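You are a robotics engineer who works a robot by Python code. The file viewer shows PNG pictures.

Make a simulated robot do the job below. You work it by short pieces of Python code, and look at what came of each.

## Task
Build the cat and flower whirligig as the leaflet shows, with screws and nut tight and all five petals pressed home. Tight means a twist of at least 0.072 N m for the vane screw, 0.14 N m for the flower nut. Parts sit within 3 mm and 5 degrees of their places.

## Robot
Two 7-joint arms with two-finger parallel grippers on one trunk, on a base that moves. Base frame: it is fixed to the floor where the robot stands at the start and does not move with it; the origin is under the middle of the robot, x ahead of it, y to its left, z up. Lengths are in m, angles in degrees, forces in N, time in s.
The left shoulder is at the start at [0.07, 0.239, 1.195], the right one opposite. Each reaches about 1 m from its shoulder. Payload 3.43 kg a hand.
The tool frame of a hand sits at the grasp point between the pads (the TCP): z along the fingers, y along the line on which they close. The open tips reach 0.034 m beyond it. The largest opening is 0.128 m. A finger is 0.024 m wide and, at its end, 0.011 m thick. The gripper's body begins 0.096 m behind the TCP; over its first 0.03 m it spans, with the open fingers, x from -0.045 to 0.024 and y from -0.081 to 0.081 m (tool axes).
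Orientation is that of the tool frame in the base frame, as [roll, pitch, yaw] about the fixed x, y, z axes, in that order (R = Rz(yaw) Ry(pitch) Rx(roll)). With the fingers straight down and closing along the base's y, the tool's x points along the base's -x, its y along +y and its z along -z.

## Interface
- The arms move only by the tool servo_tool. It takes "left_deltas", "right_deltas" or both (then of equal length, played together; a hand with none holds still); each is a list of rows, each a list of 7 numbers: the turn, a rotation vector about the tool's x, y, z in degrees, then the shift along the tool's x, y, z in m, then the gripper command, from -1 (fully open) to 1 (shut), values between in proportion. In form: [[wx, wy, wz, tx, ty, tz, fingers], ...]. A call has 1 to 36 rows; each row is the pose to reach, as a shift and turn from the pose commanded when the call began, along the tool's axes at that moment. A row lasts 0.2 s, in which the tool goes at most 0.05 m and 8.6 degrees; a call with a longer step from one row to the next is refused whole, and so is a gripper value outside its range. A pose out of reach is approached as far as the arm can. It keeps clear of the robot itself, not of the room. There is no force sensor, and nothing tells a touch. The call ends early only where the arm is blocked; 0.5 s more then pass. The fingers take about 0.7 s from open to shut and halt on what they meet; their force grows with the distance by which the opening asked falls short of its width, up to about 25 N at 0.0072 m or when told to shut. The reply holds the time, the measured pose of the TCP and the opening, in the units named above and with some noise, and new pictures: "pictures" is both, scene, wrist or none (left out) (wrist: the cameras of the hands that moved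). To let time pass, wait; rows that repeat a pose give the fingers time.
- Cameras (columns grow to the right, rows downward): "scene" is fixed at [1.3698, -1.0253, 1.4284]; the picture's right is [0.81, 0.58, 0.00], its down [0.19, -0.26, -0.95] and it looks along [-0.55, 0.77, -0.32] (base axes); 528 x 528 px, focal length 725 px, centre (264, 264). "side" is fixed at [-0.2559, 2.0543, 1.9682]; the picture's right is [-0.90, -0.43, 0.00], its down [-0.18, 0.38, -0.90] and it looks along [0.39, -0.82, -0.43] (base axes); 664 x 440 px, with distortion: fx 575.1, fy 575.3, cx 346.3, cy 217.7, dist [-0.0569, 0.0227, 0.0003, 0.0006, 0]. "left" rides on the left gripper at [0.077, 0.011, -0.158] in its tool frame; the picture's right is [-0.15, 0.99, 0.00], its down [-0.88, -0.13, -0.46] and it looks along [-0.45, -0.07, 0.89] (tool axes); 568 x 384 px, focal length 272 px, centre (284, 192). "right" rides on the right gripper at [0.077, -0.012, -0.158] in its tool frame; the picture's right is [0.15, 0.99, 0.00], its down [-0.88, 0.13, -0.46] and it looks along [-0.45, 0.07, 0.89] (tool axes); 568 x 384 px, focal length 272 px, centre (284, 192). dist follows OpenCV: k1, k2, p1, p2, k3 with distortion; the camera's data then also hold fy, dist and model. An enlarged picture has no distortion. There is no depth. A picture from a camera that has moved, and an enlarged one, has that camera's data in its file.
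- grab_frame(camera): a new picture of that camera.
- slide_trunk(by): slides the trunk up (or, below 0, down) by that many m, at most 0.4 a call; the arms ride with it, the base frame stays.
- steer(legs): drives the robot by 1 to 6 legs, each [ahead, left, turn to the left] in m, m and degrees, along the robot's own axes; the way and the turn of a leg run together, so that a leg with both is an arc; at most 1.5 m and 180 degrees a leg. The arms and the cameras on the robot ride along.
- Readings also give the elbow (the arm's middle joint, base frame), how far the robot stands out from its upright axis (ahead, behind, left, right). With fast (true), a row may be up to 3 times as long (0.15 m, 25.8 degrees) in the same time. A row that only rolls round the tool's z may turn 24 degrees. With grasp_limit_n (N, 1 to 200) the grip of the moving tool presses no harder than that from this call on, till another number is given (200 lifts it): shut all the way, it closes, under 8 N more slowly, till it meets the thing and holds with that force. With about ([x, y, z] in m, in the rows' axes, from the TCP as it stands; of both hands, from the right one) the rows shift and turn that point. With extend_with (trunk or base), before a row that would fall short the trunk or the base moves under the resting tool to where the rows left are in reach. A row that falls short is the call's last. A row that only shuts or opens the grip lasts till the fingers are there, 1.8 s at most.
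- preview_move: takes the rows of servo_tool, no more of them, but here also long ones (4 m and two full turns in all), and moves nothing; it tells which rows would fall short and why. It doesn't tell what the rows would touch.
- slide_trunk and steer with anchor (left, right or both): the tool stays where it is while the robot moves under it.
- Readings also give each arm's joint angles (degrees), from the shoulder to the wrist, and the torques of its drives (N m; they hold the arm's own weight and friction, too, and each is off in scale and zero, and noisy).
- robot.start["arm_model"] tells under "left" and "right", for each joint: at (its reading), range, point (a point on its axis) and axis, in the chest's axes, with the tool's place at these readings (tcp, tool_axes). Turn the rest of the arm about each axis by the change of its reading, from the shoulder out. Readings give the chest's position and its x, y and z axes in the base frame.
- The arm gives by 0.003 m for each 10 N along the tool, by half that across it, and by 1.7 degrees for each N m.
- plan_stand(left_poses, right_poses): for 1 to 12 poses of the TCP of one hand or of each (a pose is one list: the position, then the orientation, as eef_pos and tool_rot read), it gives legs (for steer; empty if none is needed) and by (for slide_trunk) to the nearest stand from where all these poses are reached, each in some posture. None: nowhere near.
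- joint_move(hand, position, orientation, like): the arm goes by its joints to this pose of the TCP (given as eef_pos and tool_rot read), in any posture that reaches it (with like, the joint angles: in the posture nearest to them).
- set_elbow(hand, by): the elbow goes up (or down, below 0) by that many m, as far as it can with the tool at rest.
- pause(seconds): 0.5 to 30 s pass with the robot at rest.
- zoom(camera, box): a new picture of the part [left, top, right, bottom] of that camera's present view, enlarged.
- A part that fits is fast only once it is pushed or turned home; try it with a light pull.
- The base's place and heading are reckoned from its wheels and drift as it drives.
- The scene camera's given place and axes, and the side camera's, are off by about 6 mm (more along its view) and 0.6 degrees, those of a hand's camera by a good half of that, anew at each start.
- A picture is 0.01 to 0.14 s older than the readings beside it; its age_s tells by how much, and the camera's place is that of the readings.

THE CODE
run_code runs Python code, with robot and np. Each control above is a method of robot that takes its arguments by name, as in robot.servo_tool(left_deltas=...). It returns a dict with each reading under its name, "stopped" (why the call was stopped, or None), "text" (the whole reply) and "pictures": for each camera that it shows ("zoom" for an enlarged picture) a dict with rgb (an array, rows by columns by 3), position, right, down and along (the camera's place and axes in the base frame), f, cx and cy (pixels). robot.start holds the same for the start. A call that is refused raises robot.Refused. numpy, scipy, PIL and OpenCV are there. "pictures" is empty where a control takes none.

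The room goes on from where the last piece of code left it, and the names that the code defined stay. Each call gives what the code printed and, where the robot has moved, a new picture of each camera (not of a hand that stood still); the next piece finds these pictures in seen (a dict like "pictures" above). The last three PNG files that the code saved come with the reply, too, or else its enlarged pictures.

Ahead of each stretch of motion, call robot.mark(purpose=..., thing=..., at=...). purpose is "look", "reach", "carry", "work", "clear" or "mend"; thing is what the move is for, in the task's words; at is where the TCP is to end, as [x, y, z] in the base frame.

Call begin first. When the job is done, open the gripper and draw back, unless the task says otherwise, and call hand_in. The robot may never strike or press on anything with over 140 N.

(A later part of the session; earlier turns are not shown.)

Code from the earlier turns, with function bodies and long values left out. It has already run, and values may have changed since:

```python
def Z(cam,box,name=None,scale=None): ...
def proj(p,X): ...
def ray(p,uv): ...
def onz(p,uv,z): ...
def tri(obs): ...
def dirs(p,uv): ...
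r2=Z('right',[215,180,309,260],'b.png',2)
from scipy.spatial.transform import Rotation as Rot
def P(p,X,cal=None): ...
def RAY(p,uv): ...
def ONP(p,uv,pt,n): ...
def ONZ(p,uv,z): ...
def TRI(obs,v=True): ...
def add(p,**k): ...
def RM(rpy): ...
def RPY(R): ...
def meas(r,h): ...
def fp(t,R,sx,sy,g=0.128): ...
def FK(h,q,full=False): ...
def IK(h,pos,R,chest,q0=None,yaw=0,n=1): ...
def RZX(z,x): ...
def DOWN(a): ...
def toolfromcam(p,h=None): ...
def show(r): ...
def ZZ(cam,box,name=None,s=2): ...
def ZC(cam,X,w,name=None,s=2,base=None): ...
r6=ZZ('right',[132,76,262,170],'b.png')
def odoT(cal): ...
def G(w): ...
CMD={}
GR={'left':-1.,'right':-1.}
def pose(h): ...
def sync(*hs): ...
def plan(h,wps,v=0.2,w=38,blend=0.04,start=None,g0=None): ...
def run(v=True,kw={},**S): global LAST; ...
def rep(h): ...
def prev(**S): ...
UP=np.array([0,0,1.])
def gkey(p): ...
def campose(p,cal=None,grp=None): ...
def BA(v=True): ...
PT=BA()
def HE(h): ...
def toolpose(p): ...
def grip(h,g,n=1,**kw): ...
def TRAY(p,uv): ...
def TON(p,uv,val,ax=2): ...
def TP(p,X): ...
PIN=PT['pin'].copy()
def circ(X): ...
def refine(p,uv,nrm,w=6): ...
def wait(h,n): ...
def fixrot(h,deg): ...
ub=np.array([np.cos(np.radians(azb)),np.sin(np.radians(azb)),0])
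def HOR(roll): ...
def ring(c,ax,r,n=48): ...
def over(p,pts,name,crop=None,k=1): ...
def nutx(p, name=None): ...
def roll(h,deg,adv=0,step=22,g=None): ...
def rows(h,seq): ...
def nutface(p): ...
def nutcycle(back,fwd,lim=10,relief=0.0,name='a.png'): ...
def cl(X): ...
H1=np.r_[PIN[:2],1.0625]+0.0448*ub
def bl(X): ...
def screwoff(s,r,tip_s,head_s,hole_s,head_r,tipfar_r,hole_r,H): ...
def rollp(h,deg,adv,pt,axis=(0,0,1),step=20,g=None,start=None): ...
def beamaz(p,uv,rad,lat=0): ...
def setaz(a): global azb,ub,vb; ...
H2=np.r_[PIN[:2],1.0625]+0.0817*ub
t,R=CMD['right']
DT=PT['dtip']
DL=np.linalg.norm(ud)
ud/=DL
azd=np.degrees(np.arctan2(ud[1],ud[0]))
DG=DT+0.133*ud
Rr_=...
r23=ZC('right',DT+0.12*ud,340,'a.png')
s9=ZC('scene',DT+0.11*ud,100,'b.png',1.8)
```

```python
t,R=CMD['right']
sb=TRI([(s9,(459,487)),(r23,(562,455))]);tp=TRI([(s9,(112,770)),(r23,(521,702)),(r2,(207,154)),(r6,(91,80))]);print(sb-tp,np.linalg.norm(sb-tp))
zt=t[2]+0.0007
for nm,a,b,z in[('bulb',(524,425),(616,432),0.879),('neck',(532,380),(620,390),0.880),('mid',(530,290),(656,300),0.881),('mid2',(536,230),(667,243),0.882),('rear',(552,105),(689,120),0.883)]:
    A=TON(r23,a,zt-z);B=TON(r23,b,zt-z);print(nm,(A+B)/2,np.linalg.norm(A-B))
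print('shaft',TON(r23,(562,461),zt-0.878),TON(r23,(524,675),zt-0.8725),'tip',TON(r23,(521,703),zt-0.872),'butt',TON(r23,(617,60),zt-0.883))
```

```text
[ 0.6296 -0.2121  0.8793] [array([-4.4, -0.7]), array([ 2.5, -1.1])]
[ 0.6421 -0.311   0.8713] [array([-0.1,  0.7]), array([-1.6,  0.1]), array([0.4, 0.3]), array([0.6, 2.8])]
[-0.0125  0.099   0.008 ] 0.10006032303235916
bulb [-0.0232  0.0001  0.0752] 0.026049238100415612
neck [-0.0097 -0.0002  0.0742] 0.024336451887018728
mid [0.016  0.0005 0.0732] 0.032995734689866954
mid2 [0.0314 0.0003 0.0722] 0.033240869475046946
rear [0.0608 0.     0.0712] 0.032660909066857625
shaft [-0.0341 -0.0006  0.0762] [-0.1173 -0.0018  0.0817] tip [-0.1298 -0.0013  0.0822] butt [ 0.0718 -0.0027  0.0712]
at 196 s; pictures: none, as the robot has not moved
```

```python
Rd=R@Rot.from_euler('z',0.45,degrees=True).as_matrix();Td=t+R@np.array([0.012,0.0,zt-0.8685-0.034])
run(right=plan('right',[(Td,Rd,G(0.048))],v=0.08))
grip('right',1,grasp_limit_n=200)
DRV_PICK=(Td.copy(),Rd.copy())
r24=ZZ('right',[150,60,430,270],'a.png',2)
s9=ZC('scene',DT+0.11*ud,100,'b.png',1.6)
```

```text
right t 197.4 pos [ 0.6228 -0.1667  0.9016] err mm [ 1.66  0.77 -0.22] deg [-0.13 -0.28  0.27] read [-0.3 -1.1 -1.3] gap 0.0486 
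   q [64.4, 58.7, -90.7, 121.3, -113.9, 77.9, -26.6] tau [19.03, 7.76, 7.54, 4.32, 0.07, -0.13, -0.23]
right t 198.0 pos [ 0.6231 -0.1669  0.9016] err mm [ 1.96  0.6  -0.16] deg [-0.12 -0.21  0.27] read [-0.4 -1.1 -1.3] gap 0.0325 
   q [64.4, 58.7, -90.7, 121.3, -113.8, 77.9, -26.7] tau [19.05, 6.66, 7.66, 4.29, 0.14, -0.02, -0.22]
at 198 s; pictures: scene, right, side, a.png, b.png
```

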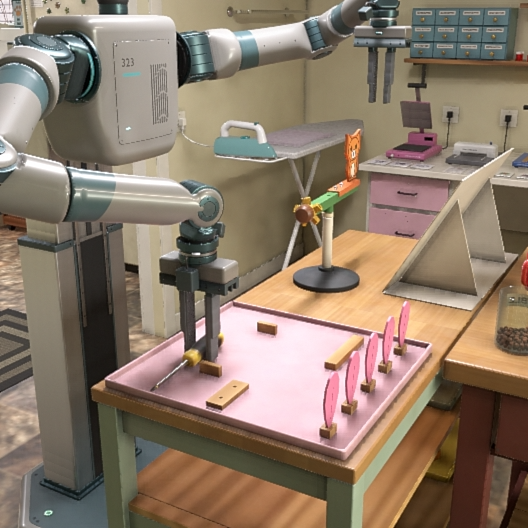

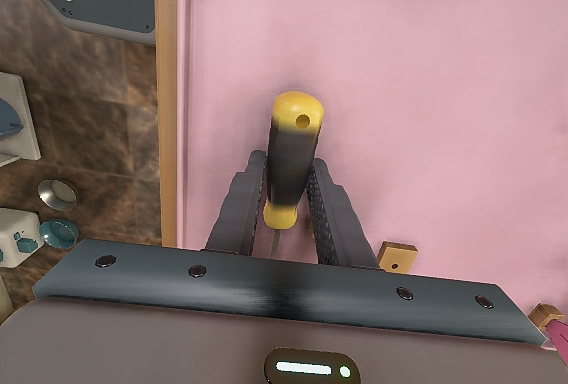

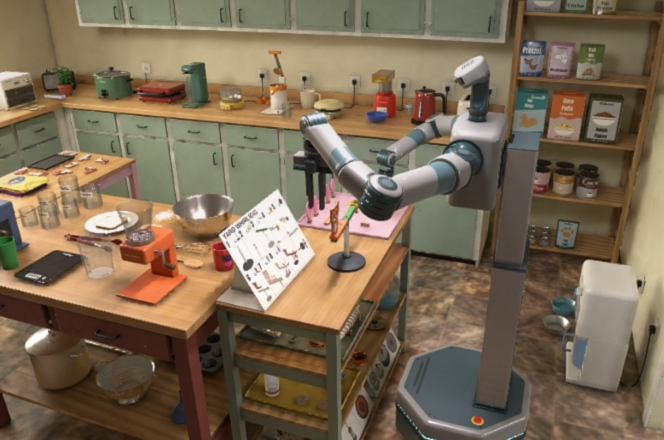

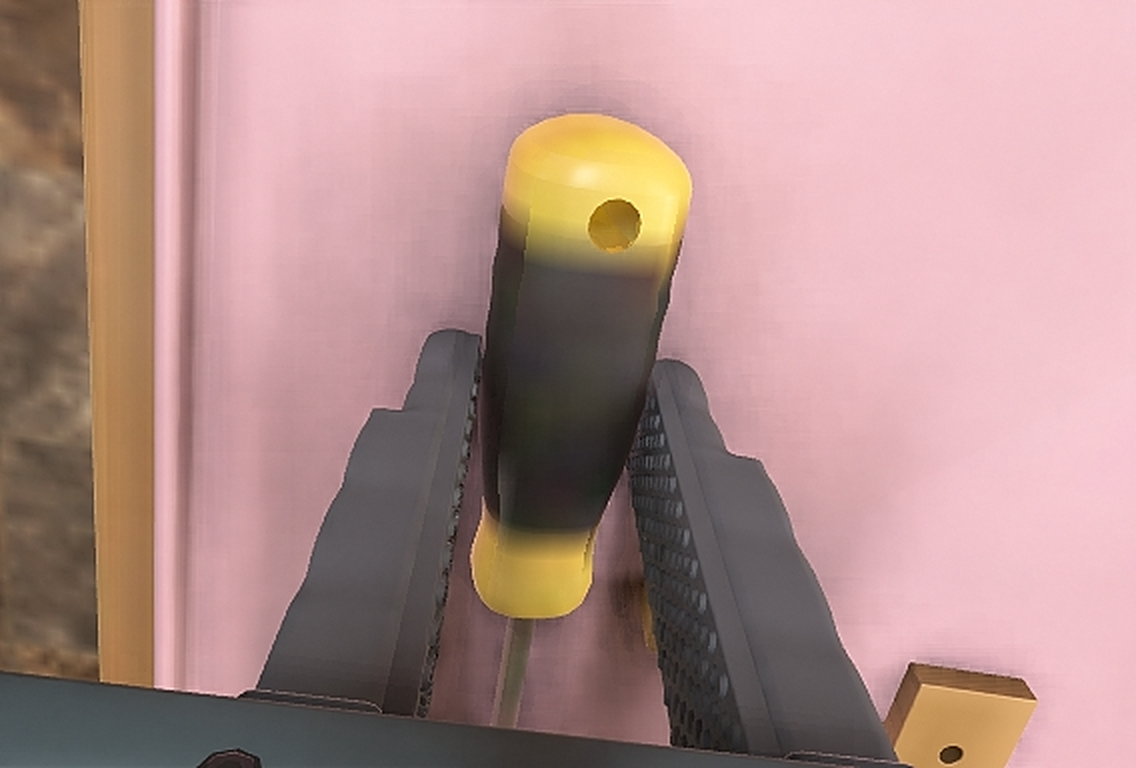

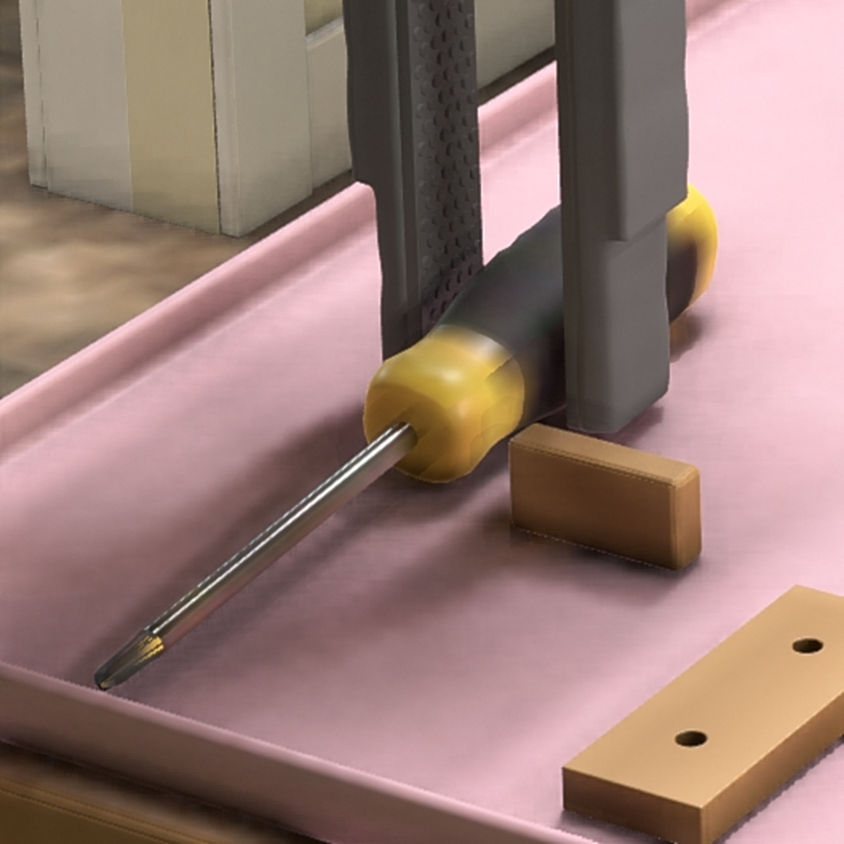

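```python
t,R=CMD['right'];a4=np.radians(4.0);uh=np.array([np.cos(np.radians(98)),np.sin(np.radians(98)),0])
RHO=RZX(np.cos(a4)*uh-np.sin(a4)*UP,UP);HO=np.array([0.60,0.06,1.16]);THO=HO-RHO@np.array([0,0,0.0205])
Rr_=plan('right',[(t+[0,0,0.06],None,None,0.1),(THO,RHO,None)],v=0.2)
RLH=DOWN(188)
L=plan('left',[([0.585,0.25,1.29],DOWN(215),G(0.05)),(HO+[0,0,0.125],RLH,None)],v=0.19)
print(len(L),len(Rr_));prev(left=L,right=Rr_)
robot.mark(purpose='carry',thing='screwdriver',at=[float(x) for x in THO])
run(left=L,right=Rr_)
s10=ZC('scene',HO+[0,0,-0.01],150,'a.png',1.9)
l18=ZC('left',HO+[0,0,0.0],200,'b.png',1.8)
r25=ZZ('right',[120,0,450,230],'c.png',1.8)
```

```text
16 16
every row is in reach
left t 202.5 pos [0.5997 0.0603 1.2864] err mm [-0.31  0.29  1.41] deg [-0.26 -0.    0.14] read [ 2.6  1.7 -2.5] gap 0.0491 
   q [107.1, 7.0, -79.2, 101.9, -70.7, 98.4, -79.9] tau [22.97, 3.51, 9.7, -2.83, -0.27, 0.01, -0.28]
right t 202.5 pos [0.6033 0.0386 1.1614] err mm [ 0.47 -1.18 -0.  ] deg [0.1  0.01 0.06] read [ 0.1  1.3 -0.4] gap 0.0325 
   q [45.3, 58.9, -58.7, 121.7, -34.6, 37.0, -78.3] tau [18.82, 11.16, 8.26, 5.17, 0.85, -0.35, -0.12]
at 203 s; pictures: scene, right, left, side, a.png, b.png, c.png
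```

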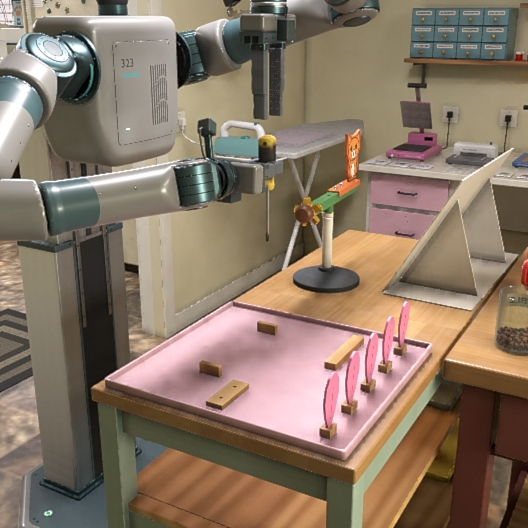

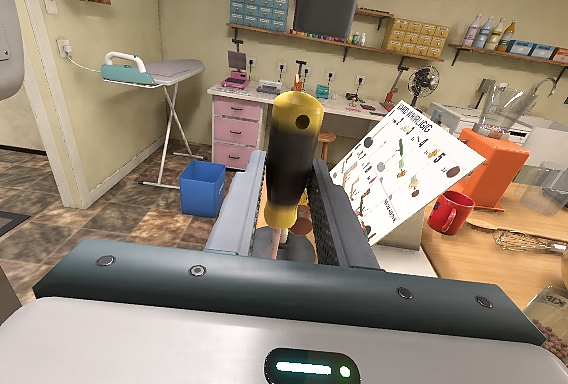

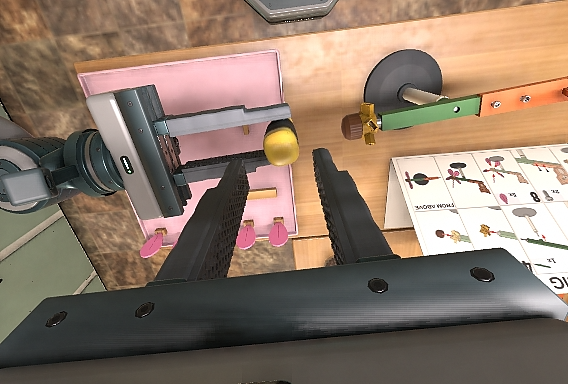

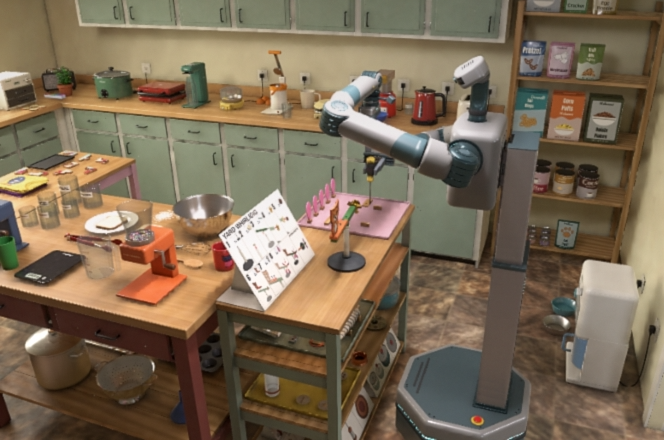

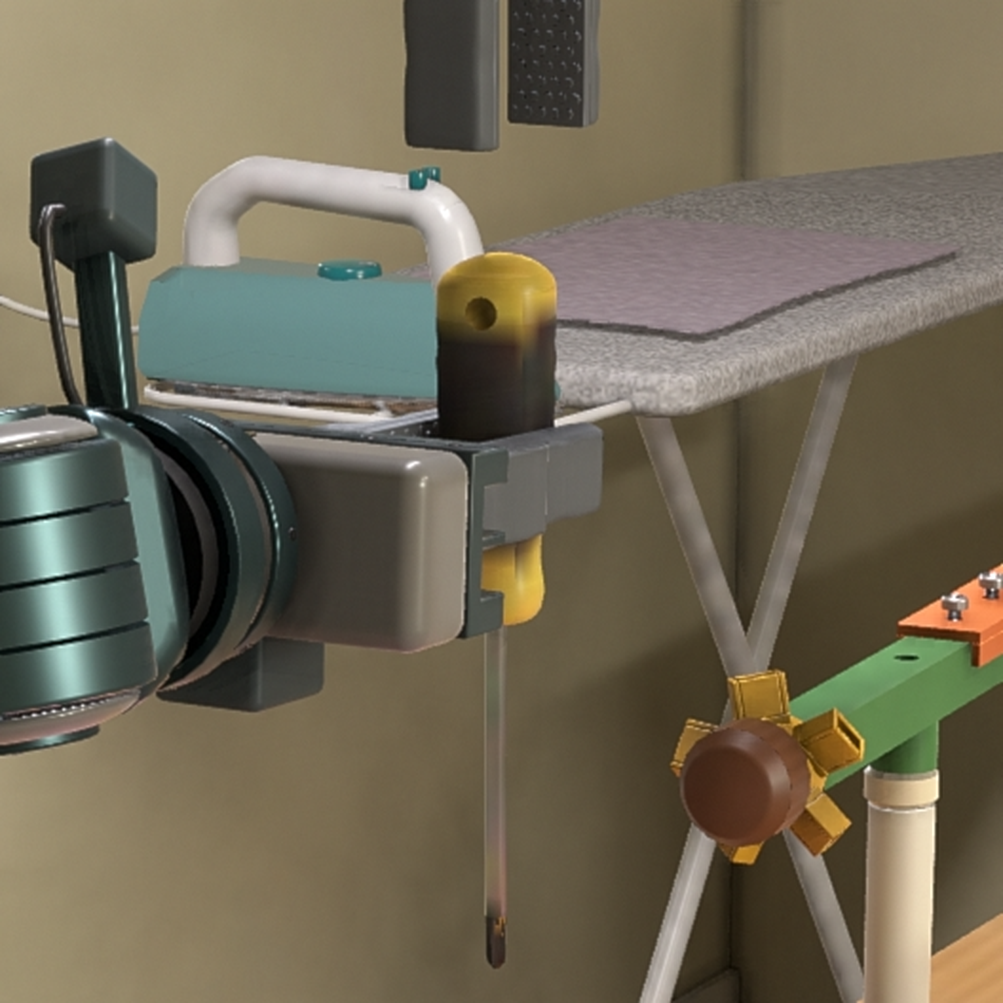

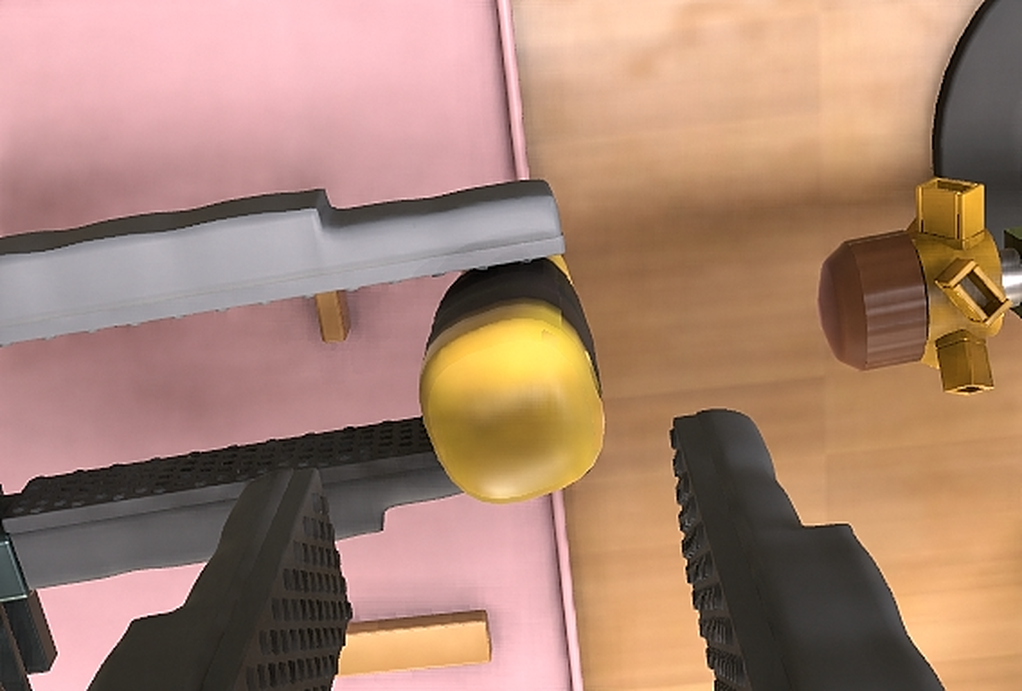

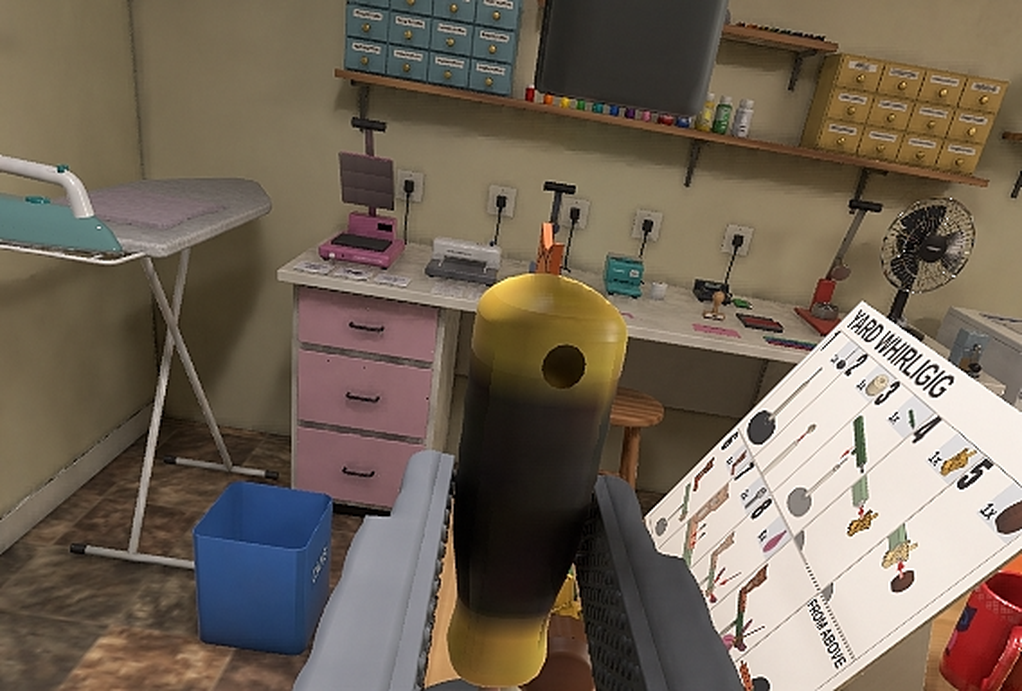

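```python
tl,Rl=CMD['left'];tr,Rr=CMD['right']
print('butt',TON(l18,(512,405),0.077),TON(l18,(420,390),0.08),TON(l18,(604,425),0.08))
print('right finger inner tip corner',TON(l18,(564,251),0.1135),'expected',Rl.T@(tr+Rr@np.array([0.012,-0.0167,0.034])-tl))
print('base',TON(l18,(0,343),0.109),TON(l18,(3,521),0.109),TON(l18,(420,447),0.113))
n_=s10['position']-HO;n_[2]=0;n_/=-np.linalg.norm(n_);rt_=np.array([n_[1],-n_[0],0])
for nm,uv in[('butt',(497,310)),('shaft',(495,640)),('tip',(496,967))]: X=ONP(s10,uv,HO,n_);print(nm,(X-HO)@rt_,X[2])
for sx,sy,uv in[(1,1,(508,122)),(-1,1,(583,127)),(-1,-1,(498,148))]:
    X=tl+Rl@np.array([sx*0.012,sy*0.025,0.034]);print((ONP(s10,uv,X,n_)-X)@rt_,(ONP(s10,uv,X,n_)-X)[2])
print('left finger in right cam',[Rr.T@(ONP(dict(r25),uv,tl-0.036*uh,uh)-tr) for uv in[(537,92),(701,118)]])
```

```text
butt [0.0032 0.0009 0.077 ] [ 0.0072 -0.0145  0.08  ] [-0.0036  0.0161  0.08  ]
right finger inner tip corner [0.02   0.013  0.1135] expected [0.0167 0.0143 0.114 ]
base [ 0.0194 -0.0955  0.109 ] [-0.0159 -0.1064  0.109 ] [-0.014  -0.0206  0.113 ]
butt -0.0008561378733684474 1.203248981155516
shaft -0.0009795426401157318 1.110771876317676
tip -0.00025267840594849546 1.0149529025588229
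0.0011166220063181865 -0.0003670834273687973
0.0003472002088750375 -0.00024182814740281167
2.79250178870942e-05 -0.00015943261636830464
left finger in right cam [array([ 0.0877, -0.0108, -0.0217]), array([ 0.088 ,  0.014 , -0.0217])]
at 203 s; pictures: none, as the robot has not moved
```

```python
T=tl+Rl@np.array([0.0019,0.0005,0]);T[2]=1.194
robot.mark(purpose='reach',thing='screwdriver',at=[float(x) for x in T])
run(left=plan('left',[(T+[0,0,0.055],None,None),(T,None,G(0.046),0.07)],v=0.09))
l18=ZC('left',HO+[0,0,0.0],200,'b.png',1.6)
r25=ZZ('right',[170,40,400,200],'c.png',1.6)
```

```text
left t 204.3 pos [0.5977 0.0609 1.1936] err mm [-0.31  0.66 -0.37] deg [-0.03  0.2   0.19] read [ 1.4  0.6 -0.3] gap 0.0462 
   q [100.4, 7.5, -85.3, 107.5, -78.3, 92.6, -77.2] tau [23.49, 3.23, 10.07, -1.88, -0.29, -0.09, -0.26]
at 204 s; pictures: scene, left, side, b.png, c.png
```

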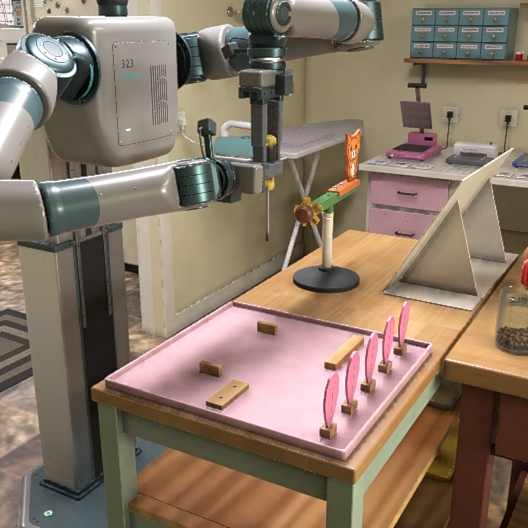

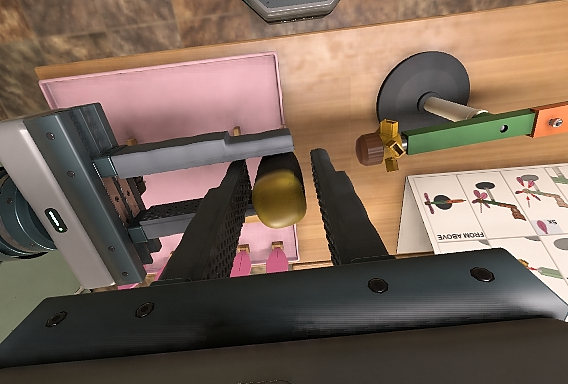

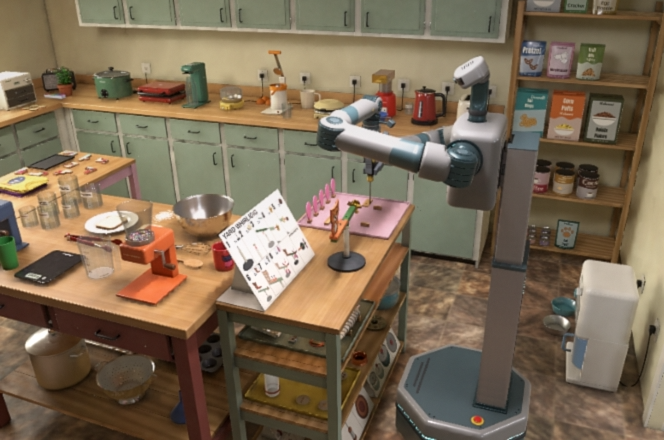

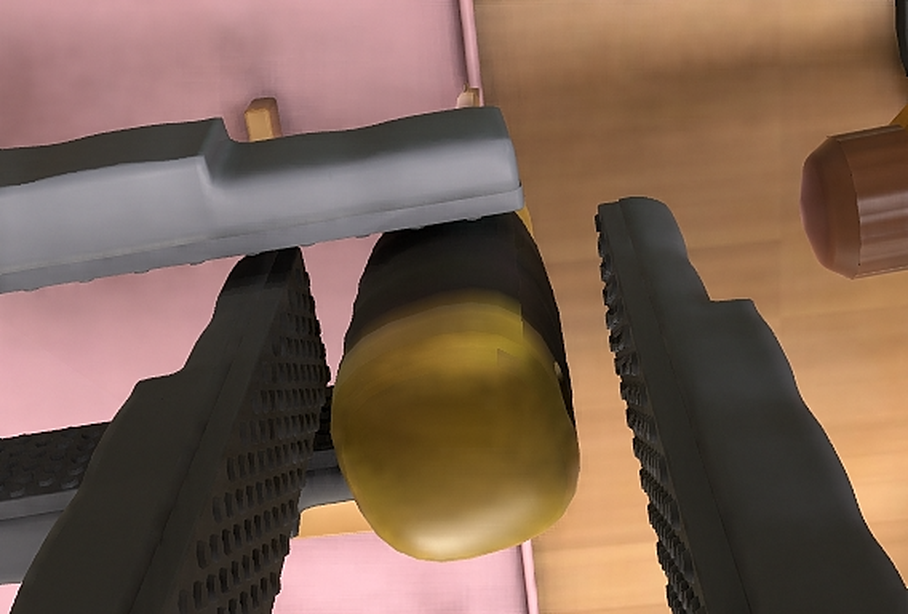

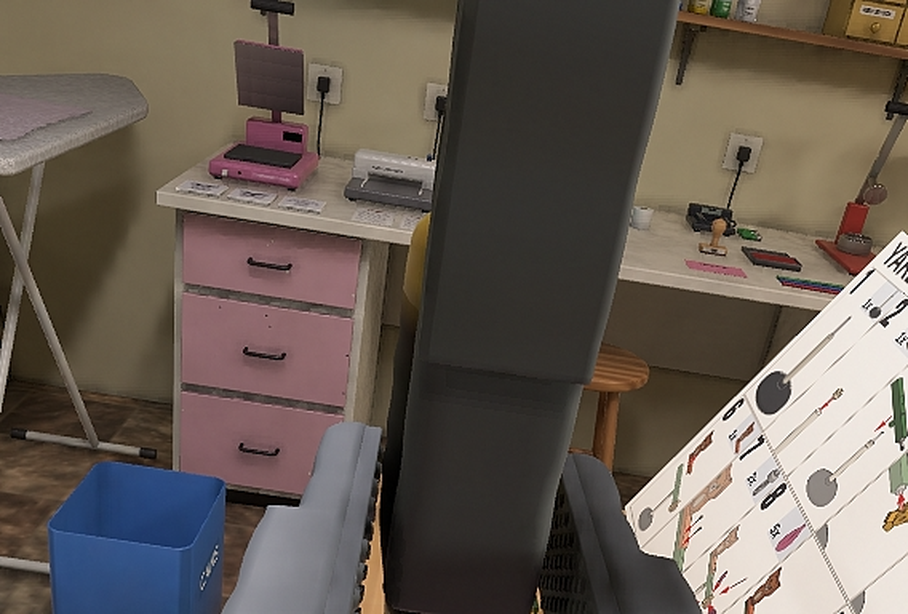

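```python
tl,Rl=CMD['left']
e=TON(l18,(523,208),tl[2]-1.1712);print('right finger corner',e,'expected',Rl.T@(tr+Rr@np.array([0.012,-0.0167,0.034])-tl))
print('butt',TON(l18,(332,420),-0.012),TON(l18,(580,450),-0.012),TON(l18,(445,561),-0.018))
print(TON(r25,(386,590),-0.002),TON(r25,(540,590),-0.0115),TON(r25,(414,360),-0.0045),TON(r25,(583,390),-0.0135))
```

```text
right finger corner [0.0166 0.0122 0.0228] expected [0.0148 0.0138 0.023 ]
butt [ 0.0037 -0.0154 -0.012 ] [-0.0053  0.0156 -0.012 ] [-0.0159 -0.0037 -0.018 ]
[-0.0042 -0.0128 -0.002 ] [ 0.0043  0.0115 -0.0115] [ 0.0365 -0.0133 -0.0045] [ 0.0381  0.0113 -0.0135]
at 204 s; pictures: none, as the robot has not moved
```

```python
grip('left',1)
tr,Rr=CMD['right'];HANDOVER=dict(left=CMD['left'],right=CMD['right'])
robot.mark(purpose='clear',thing='screwdriver',at=[float(x) for x in tr-0.07*uh])
grip('right',G(0.055))
run(right=plan('right',[(tr-0.075*uh,None,None)],v=0.12))
tl,Rl=CMD['left']
l19=ZZ('left',[240,90,335,154],'a.png',2)
r26=ZZ('right',[150,20,420,280],'b.png',1.8)
s11=ZC('scene',tl+[0,0,-0.09],130,'c.png',1.9)
```

```text
left t 205.3 pos [0.5967 0.06   1.1929] err mm [-1.38 -0.22 -1.05] deg [-0.12  0.11  0.15] read [2.1 1.4 0.5] gap 0.0289 
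   q [100.4, 7.5, -85.2, 107.6, -78.4, 92.5, -77.1] tau [23.35, 2.08, 10.96, -2.1, -0.16, -0.51, -0.2]
right t 205.9 pos [0.6035 0.0384 1.1616] err mm [ 0.63 -1.34  0.18] deg [ 0.06 -0.09  0.1 ] read [-0.2  0.1  0.4] gap 0.0542 
   q [45.6, 59.0, -58.7, 121.8, -34.6, 37.0, -78.2] tau [18.14, 10.94, 8.32, 3.97, 0.82, -0.39, -0.23]
right t 207.3 pos [ 0.6136 -0.0374  1.1609] err mm [ 0.29 -2.9  -0.56] deg [-0.04  0.02 -0.  ] read [-1.2  0.1 -1. ] gap 0.0542 
   q [40.6, 66.3, -52.8, 117.3, -25.5, 47.3, -86.8] tau [16.92, 14.86, 8.96, 4.5, 1.05, -0.05, -0.25]
at 207 s; pictures: scene, right, left, side, a.png, b.png, c.png
```

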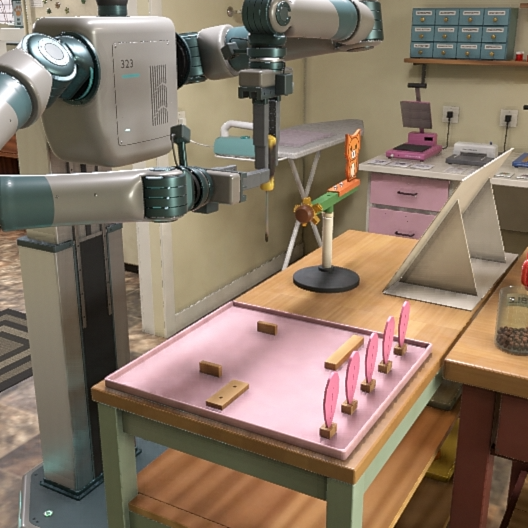

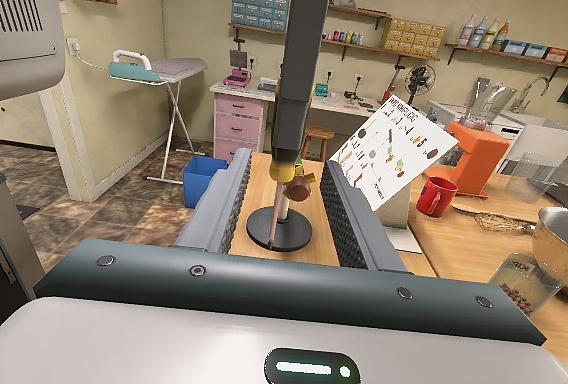

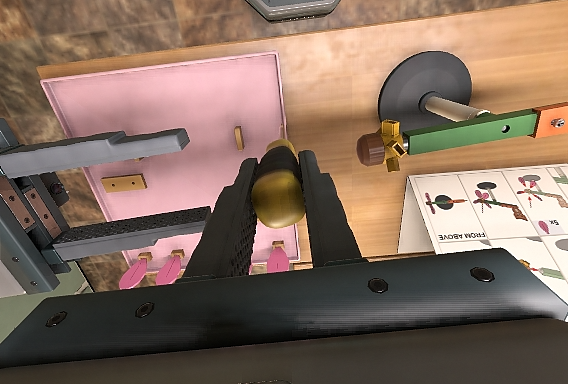

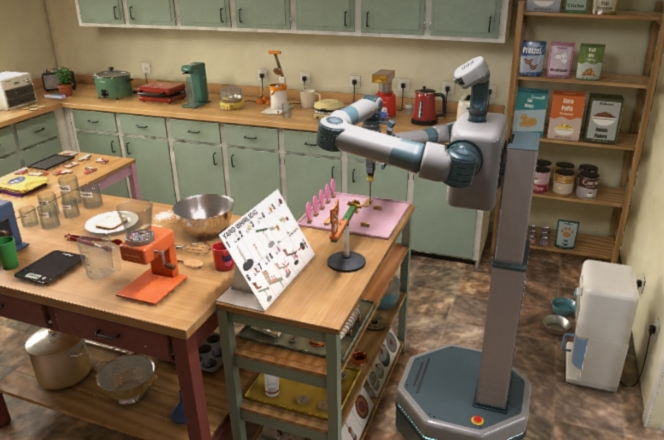

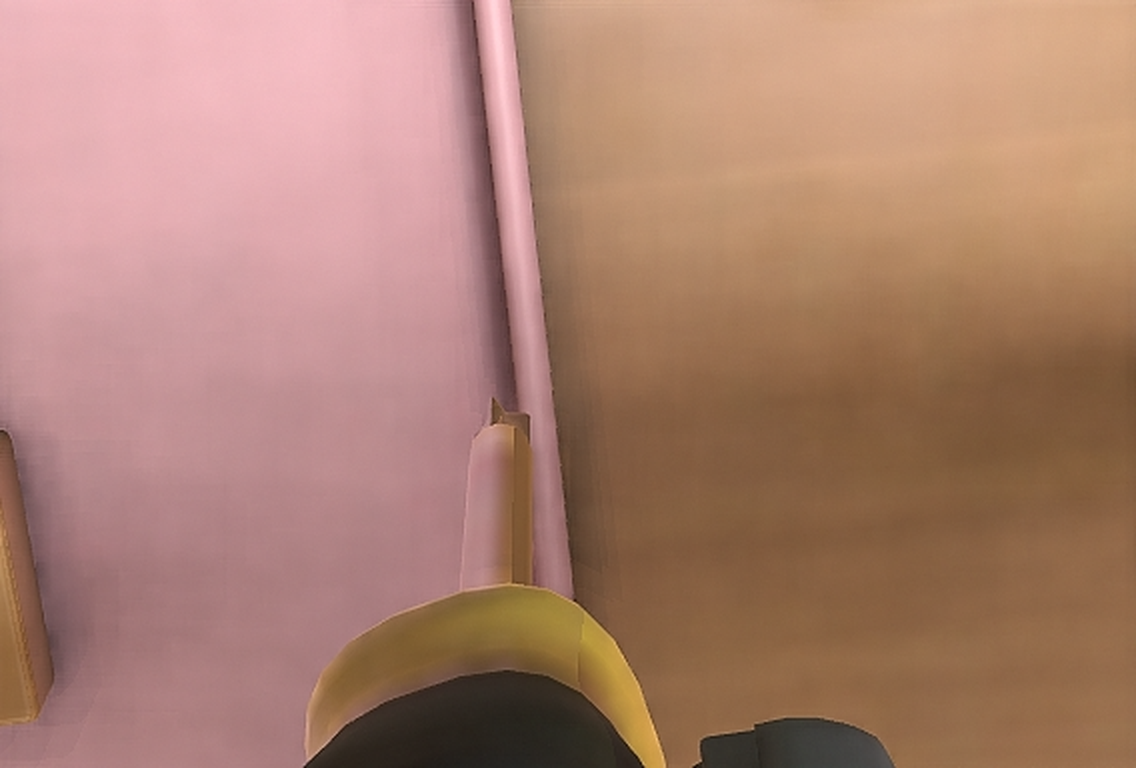

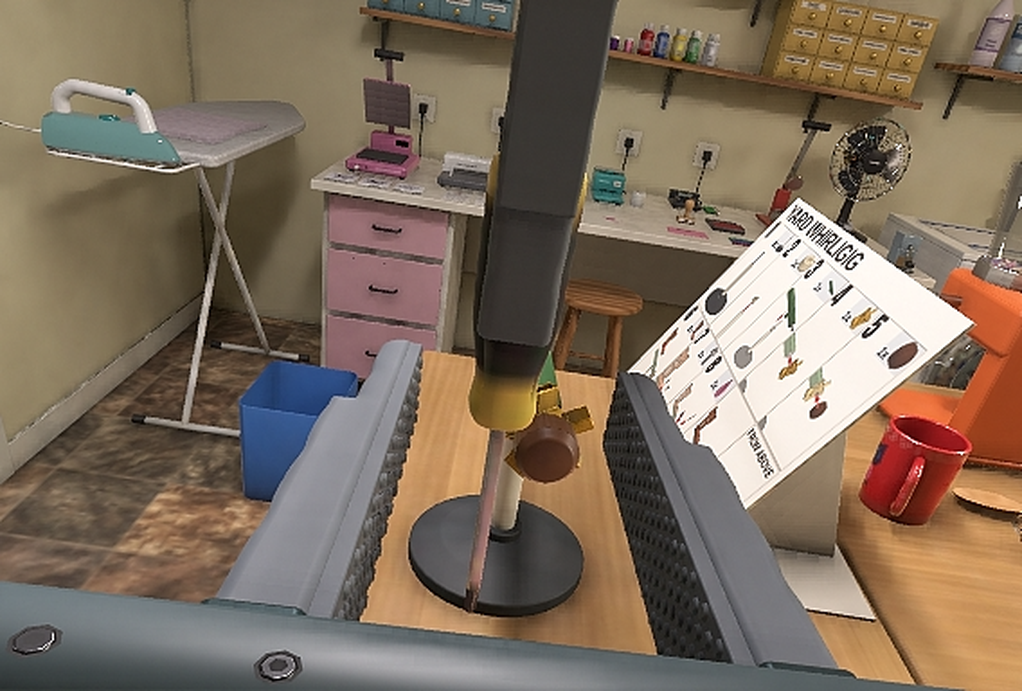

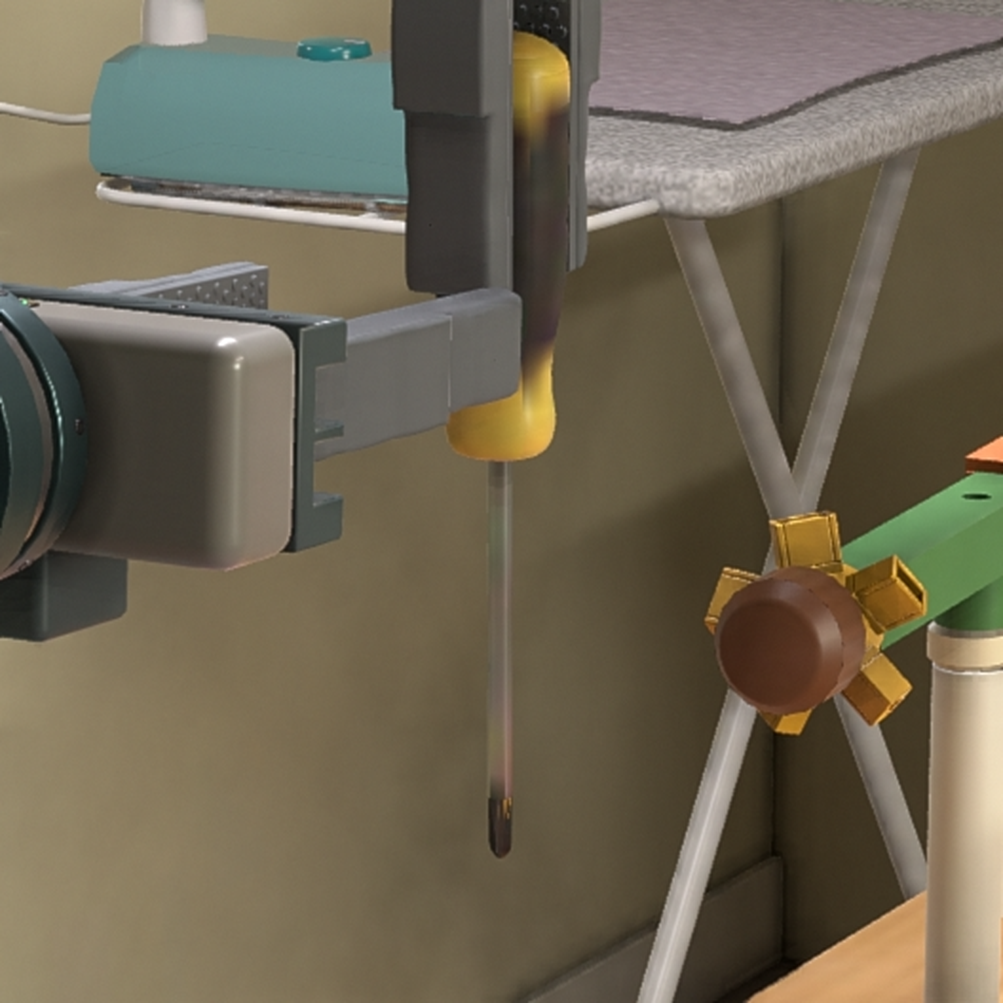

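```python
tl,Rl=CMD['left']
Xs=[ONP(s11,uv,tl,n_) for uv in[(499,470),(500,797),(501,858)]];print([( round((X-tl)@rt_,4),round(tl[2]-X[2],4)) for X in Xs])
zs=tl[2]-Xs[1][2];ztip=tl[2]-Xs[2][2]
a=TON(l19,(470,452),zs);b=TON(l19,(531,448),zs);print('shaft end sides',a,b,(a+b)/2,np.linalg.norm(a-b),'far edge',TON(l19,(503,424),zs))
a=TON(l19,(462,585),0.105);b=TON(l19,(533,580),0.105);print('shaft upper',(a+b)/2,np.linalg.norm(a-b))
for z in(ztip-0.004,ztip-0.003): print('fins',TON(l19,(494,398),z),TON(l19,(529,415),z))
tr,Rr=CMD['right']
for uv in[(497,432),(473,590),(471,612)]:
    o,d=TRAY(r26,uv);o=tr+Rr@o;d=Rr@d;X=o+d*((tl-o)@uh)/(d@uh);print('right cam',Rl.T@(X-tl))
print('fingers',[Rl.T@((lambda o,d:o+d*((tl-0.025*uh-o)@uh)/(d@uh))(tr+Rr@TRAY(r26,uv)[0],Rr@TRAY(r26,uv)[1])-tl) for uv in[(478,335),(549,343)]])
l20=ZZ('left',[268,112,308,139],'a.png',1.6)
l21=ZZ('left',[473,85,568,149],'b.png',1.6)
s12=ZC('scene',H1+0.02*ub,60,'c.png',1.7)
```

```text
[(np.float64(-0.0002), np.float64(0.082)), (np.float64(0.0004), np.float64(0.1648)), (np.float64(0.0007), np.float64(0.1806))]
shaft end sides [-0.0009 -0.0026  0.1648] [-0.0014  0.0033  0.1648] [-0.0011  0.0004  0.1648] 0.005968562561575095 far edge [0.0014 0.001  0.1648]
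shaft upper [0.0028 0.001  0.105 ] 0.0057443287808888
fins [ 0.0013 -0.      0.1766] [-0.0009  0.0032  0.1766]
fins [ 0.0011 -0.0001  0.1776] [-0.0011  0.0032  0.1776]
right cam [-0.0016  0.      0.0816]
right cam [-0.0022  0.      0.1645]
right cam [-0.0029 -0.      0.178 ]
fingers [array([ 0.0111, -0.025 ,  0.0324]), array([-0.0126, -0.025 ,  0.0317])]
at 207 s; pictures: a.png, b.png, c.png
```

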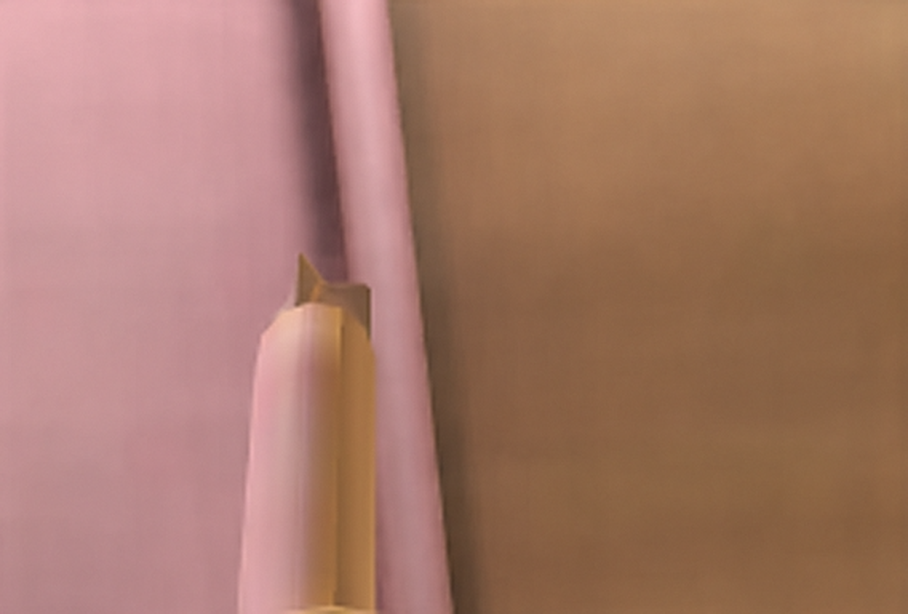

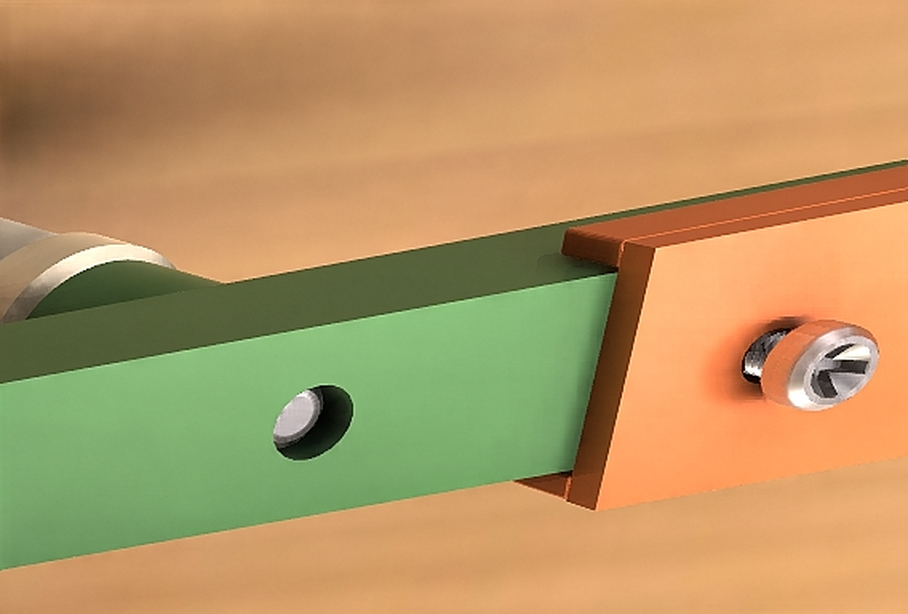

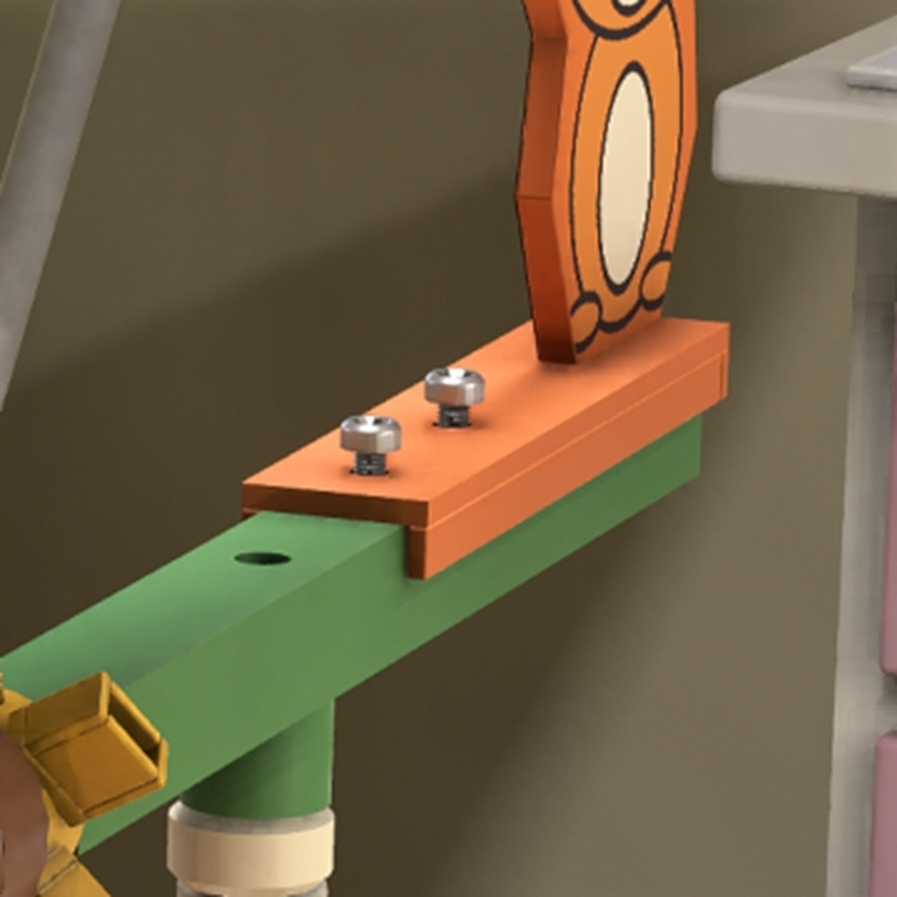

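```python
print(beamaz(s12,(729,323),0.1723,0.0143),beamaz(s12,(453,425),0.0817),beamaz(s12,(370,473),0.0448))
setaz(beamaz(s12,(729,323),0.1723,0.0143)[0])
TIPT=np.array([-0.0016,0.0004,0.1806])
H1=np.r_[PIN[:2],1.0625]+0.0448*ub;H2=np.r_[PIN[:2],1.0625]+0.0817*ub
def spin(h,wps,az0,az1,v=0.16,wmax=22,g=None):
    # straight-down path through wps with the tool's azimuth running from az0 to az1 (any amount)
    base=plan(h,[(w,None,None)+((s,) if s else ()) for w,s in wps],v=v);n=max(len(base),int(np.ceil(abs(az1-az0)/wmax))+2)
    Pp=np.array([CMD[h][0]]+[b[0] for b in base]);u=np.linspace(0,len(base),n+1)[1:]
    f=np.clip(np.arange(1,n+1)/(n-2),0,1)
    return [(np.array([np.interp(x,np.arange(len(Pp)),Pp[:,j]) for j in range(3)]),DOWN(az0+(az1-az0)*k),GR[h] if g is None else g) for x,k in zip(u,f)]
tl,Rl=CMD['left'];AZL=444.4
T=H1+[0,0,0.0078+0.010]-DOWN(AZL)@TIPT
L=spin('left',[(tl+[0,0.01,0.085],0.15),(T+[0,0,0.015],None),(T,0.05)],188,AZL)
tr,Rr=CMD['right'];NUTF=np.r_[PIN[:2],1.0485]-0.129*ub   # nut's face toward the hub
TN=NUTF-0.039*ub
Rr_=wait('right',3)+plan('right',[(TN-0.07*ub+[0,0,0.01],HOR(0),None),(TN-0.03*ub,None,None,0.08)],v=0.12)
print(len(L),len(Rr_));prev(left=L,right=Rr_)
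robot.mark(purpose='carry',thing='screwdriver',at=[float(x) for x in T])
run(left=L,right=Rr_,kw=dict(fast=True))
l22=ZZ('left',[236,92,331,156],'a.png',2)
s12=ZC('scene',H1+[0,0,0.012],50,'b.png',1.7)
r27=ZZ('right',[215,85,365,200],'c.png',1.8)
```

```text
(np.float64(100.65737514894184), np.float64(1.0616488422972927)) (np.float64(100.52748925231717), np.float64(1.0623485193384823)) (np.float64(100.47588272375936), np.float64(1.0626300630320171))
14 13
every row is in reach
left t 211.4 pos [0.5856 0.343  1.2598] err mm [ 0.64  0.49 -1.1 ] deg [-0.25  0.21 -0.14] read [ 0.8  0.2 -2.1] gap 0.0289 
   q [136.3, 41.0, -122.1, 120.8, -59.8, 75.3, 144.3] tau [17.98, -4.39, 8.56, -5.05, -0.25, -0.04, -0.25]
right t 211.4 pos [0.6302 0.0996 1.047 ] err mm [ 0.11 -2.7  -1.54] deg [-0.25 -0.18  0.27] read [0.8 1.  1. ] gap 0.0542 
   q [38.2, 44.1, -60.9, 103.8, -34.2, 44.0, -93.3] tau [19.84, 9.26, 7.74, 6.07, 0.94, 0.03, -0.2]
at 211 s; pictures: scene, right, left, side, a.png, b.png, c.png
```

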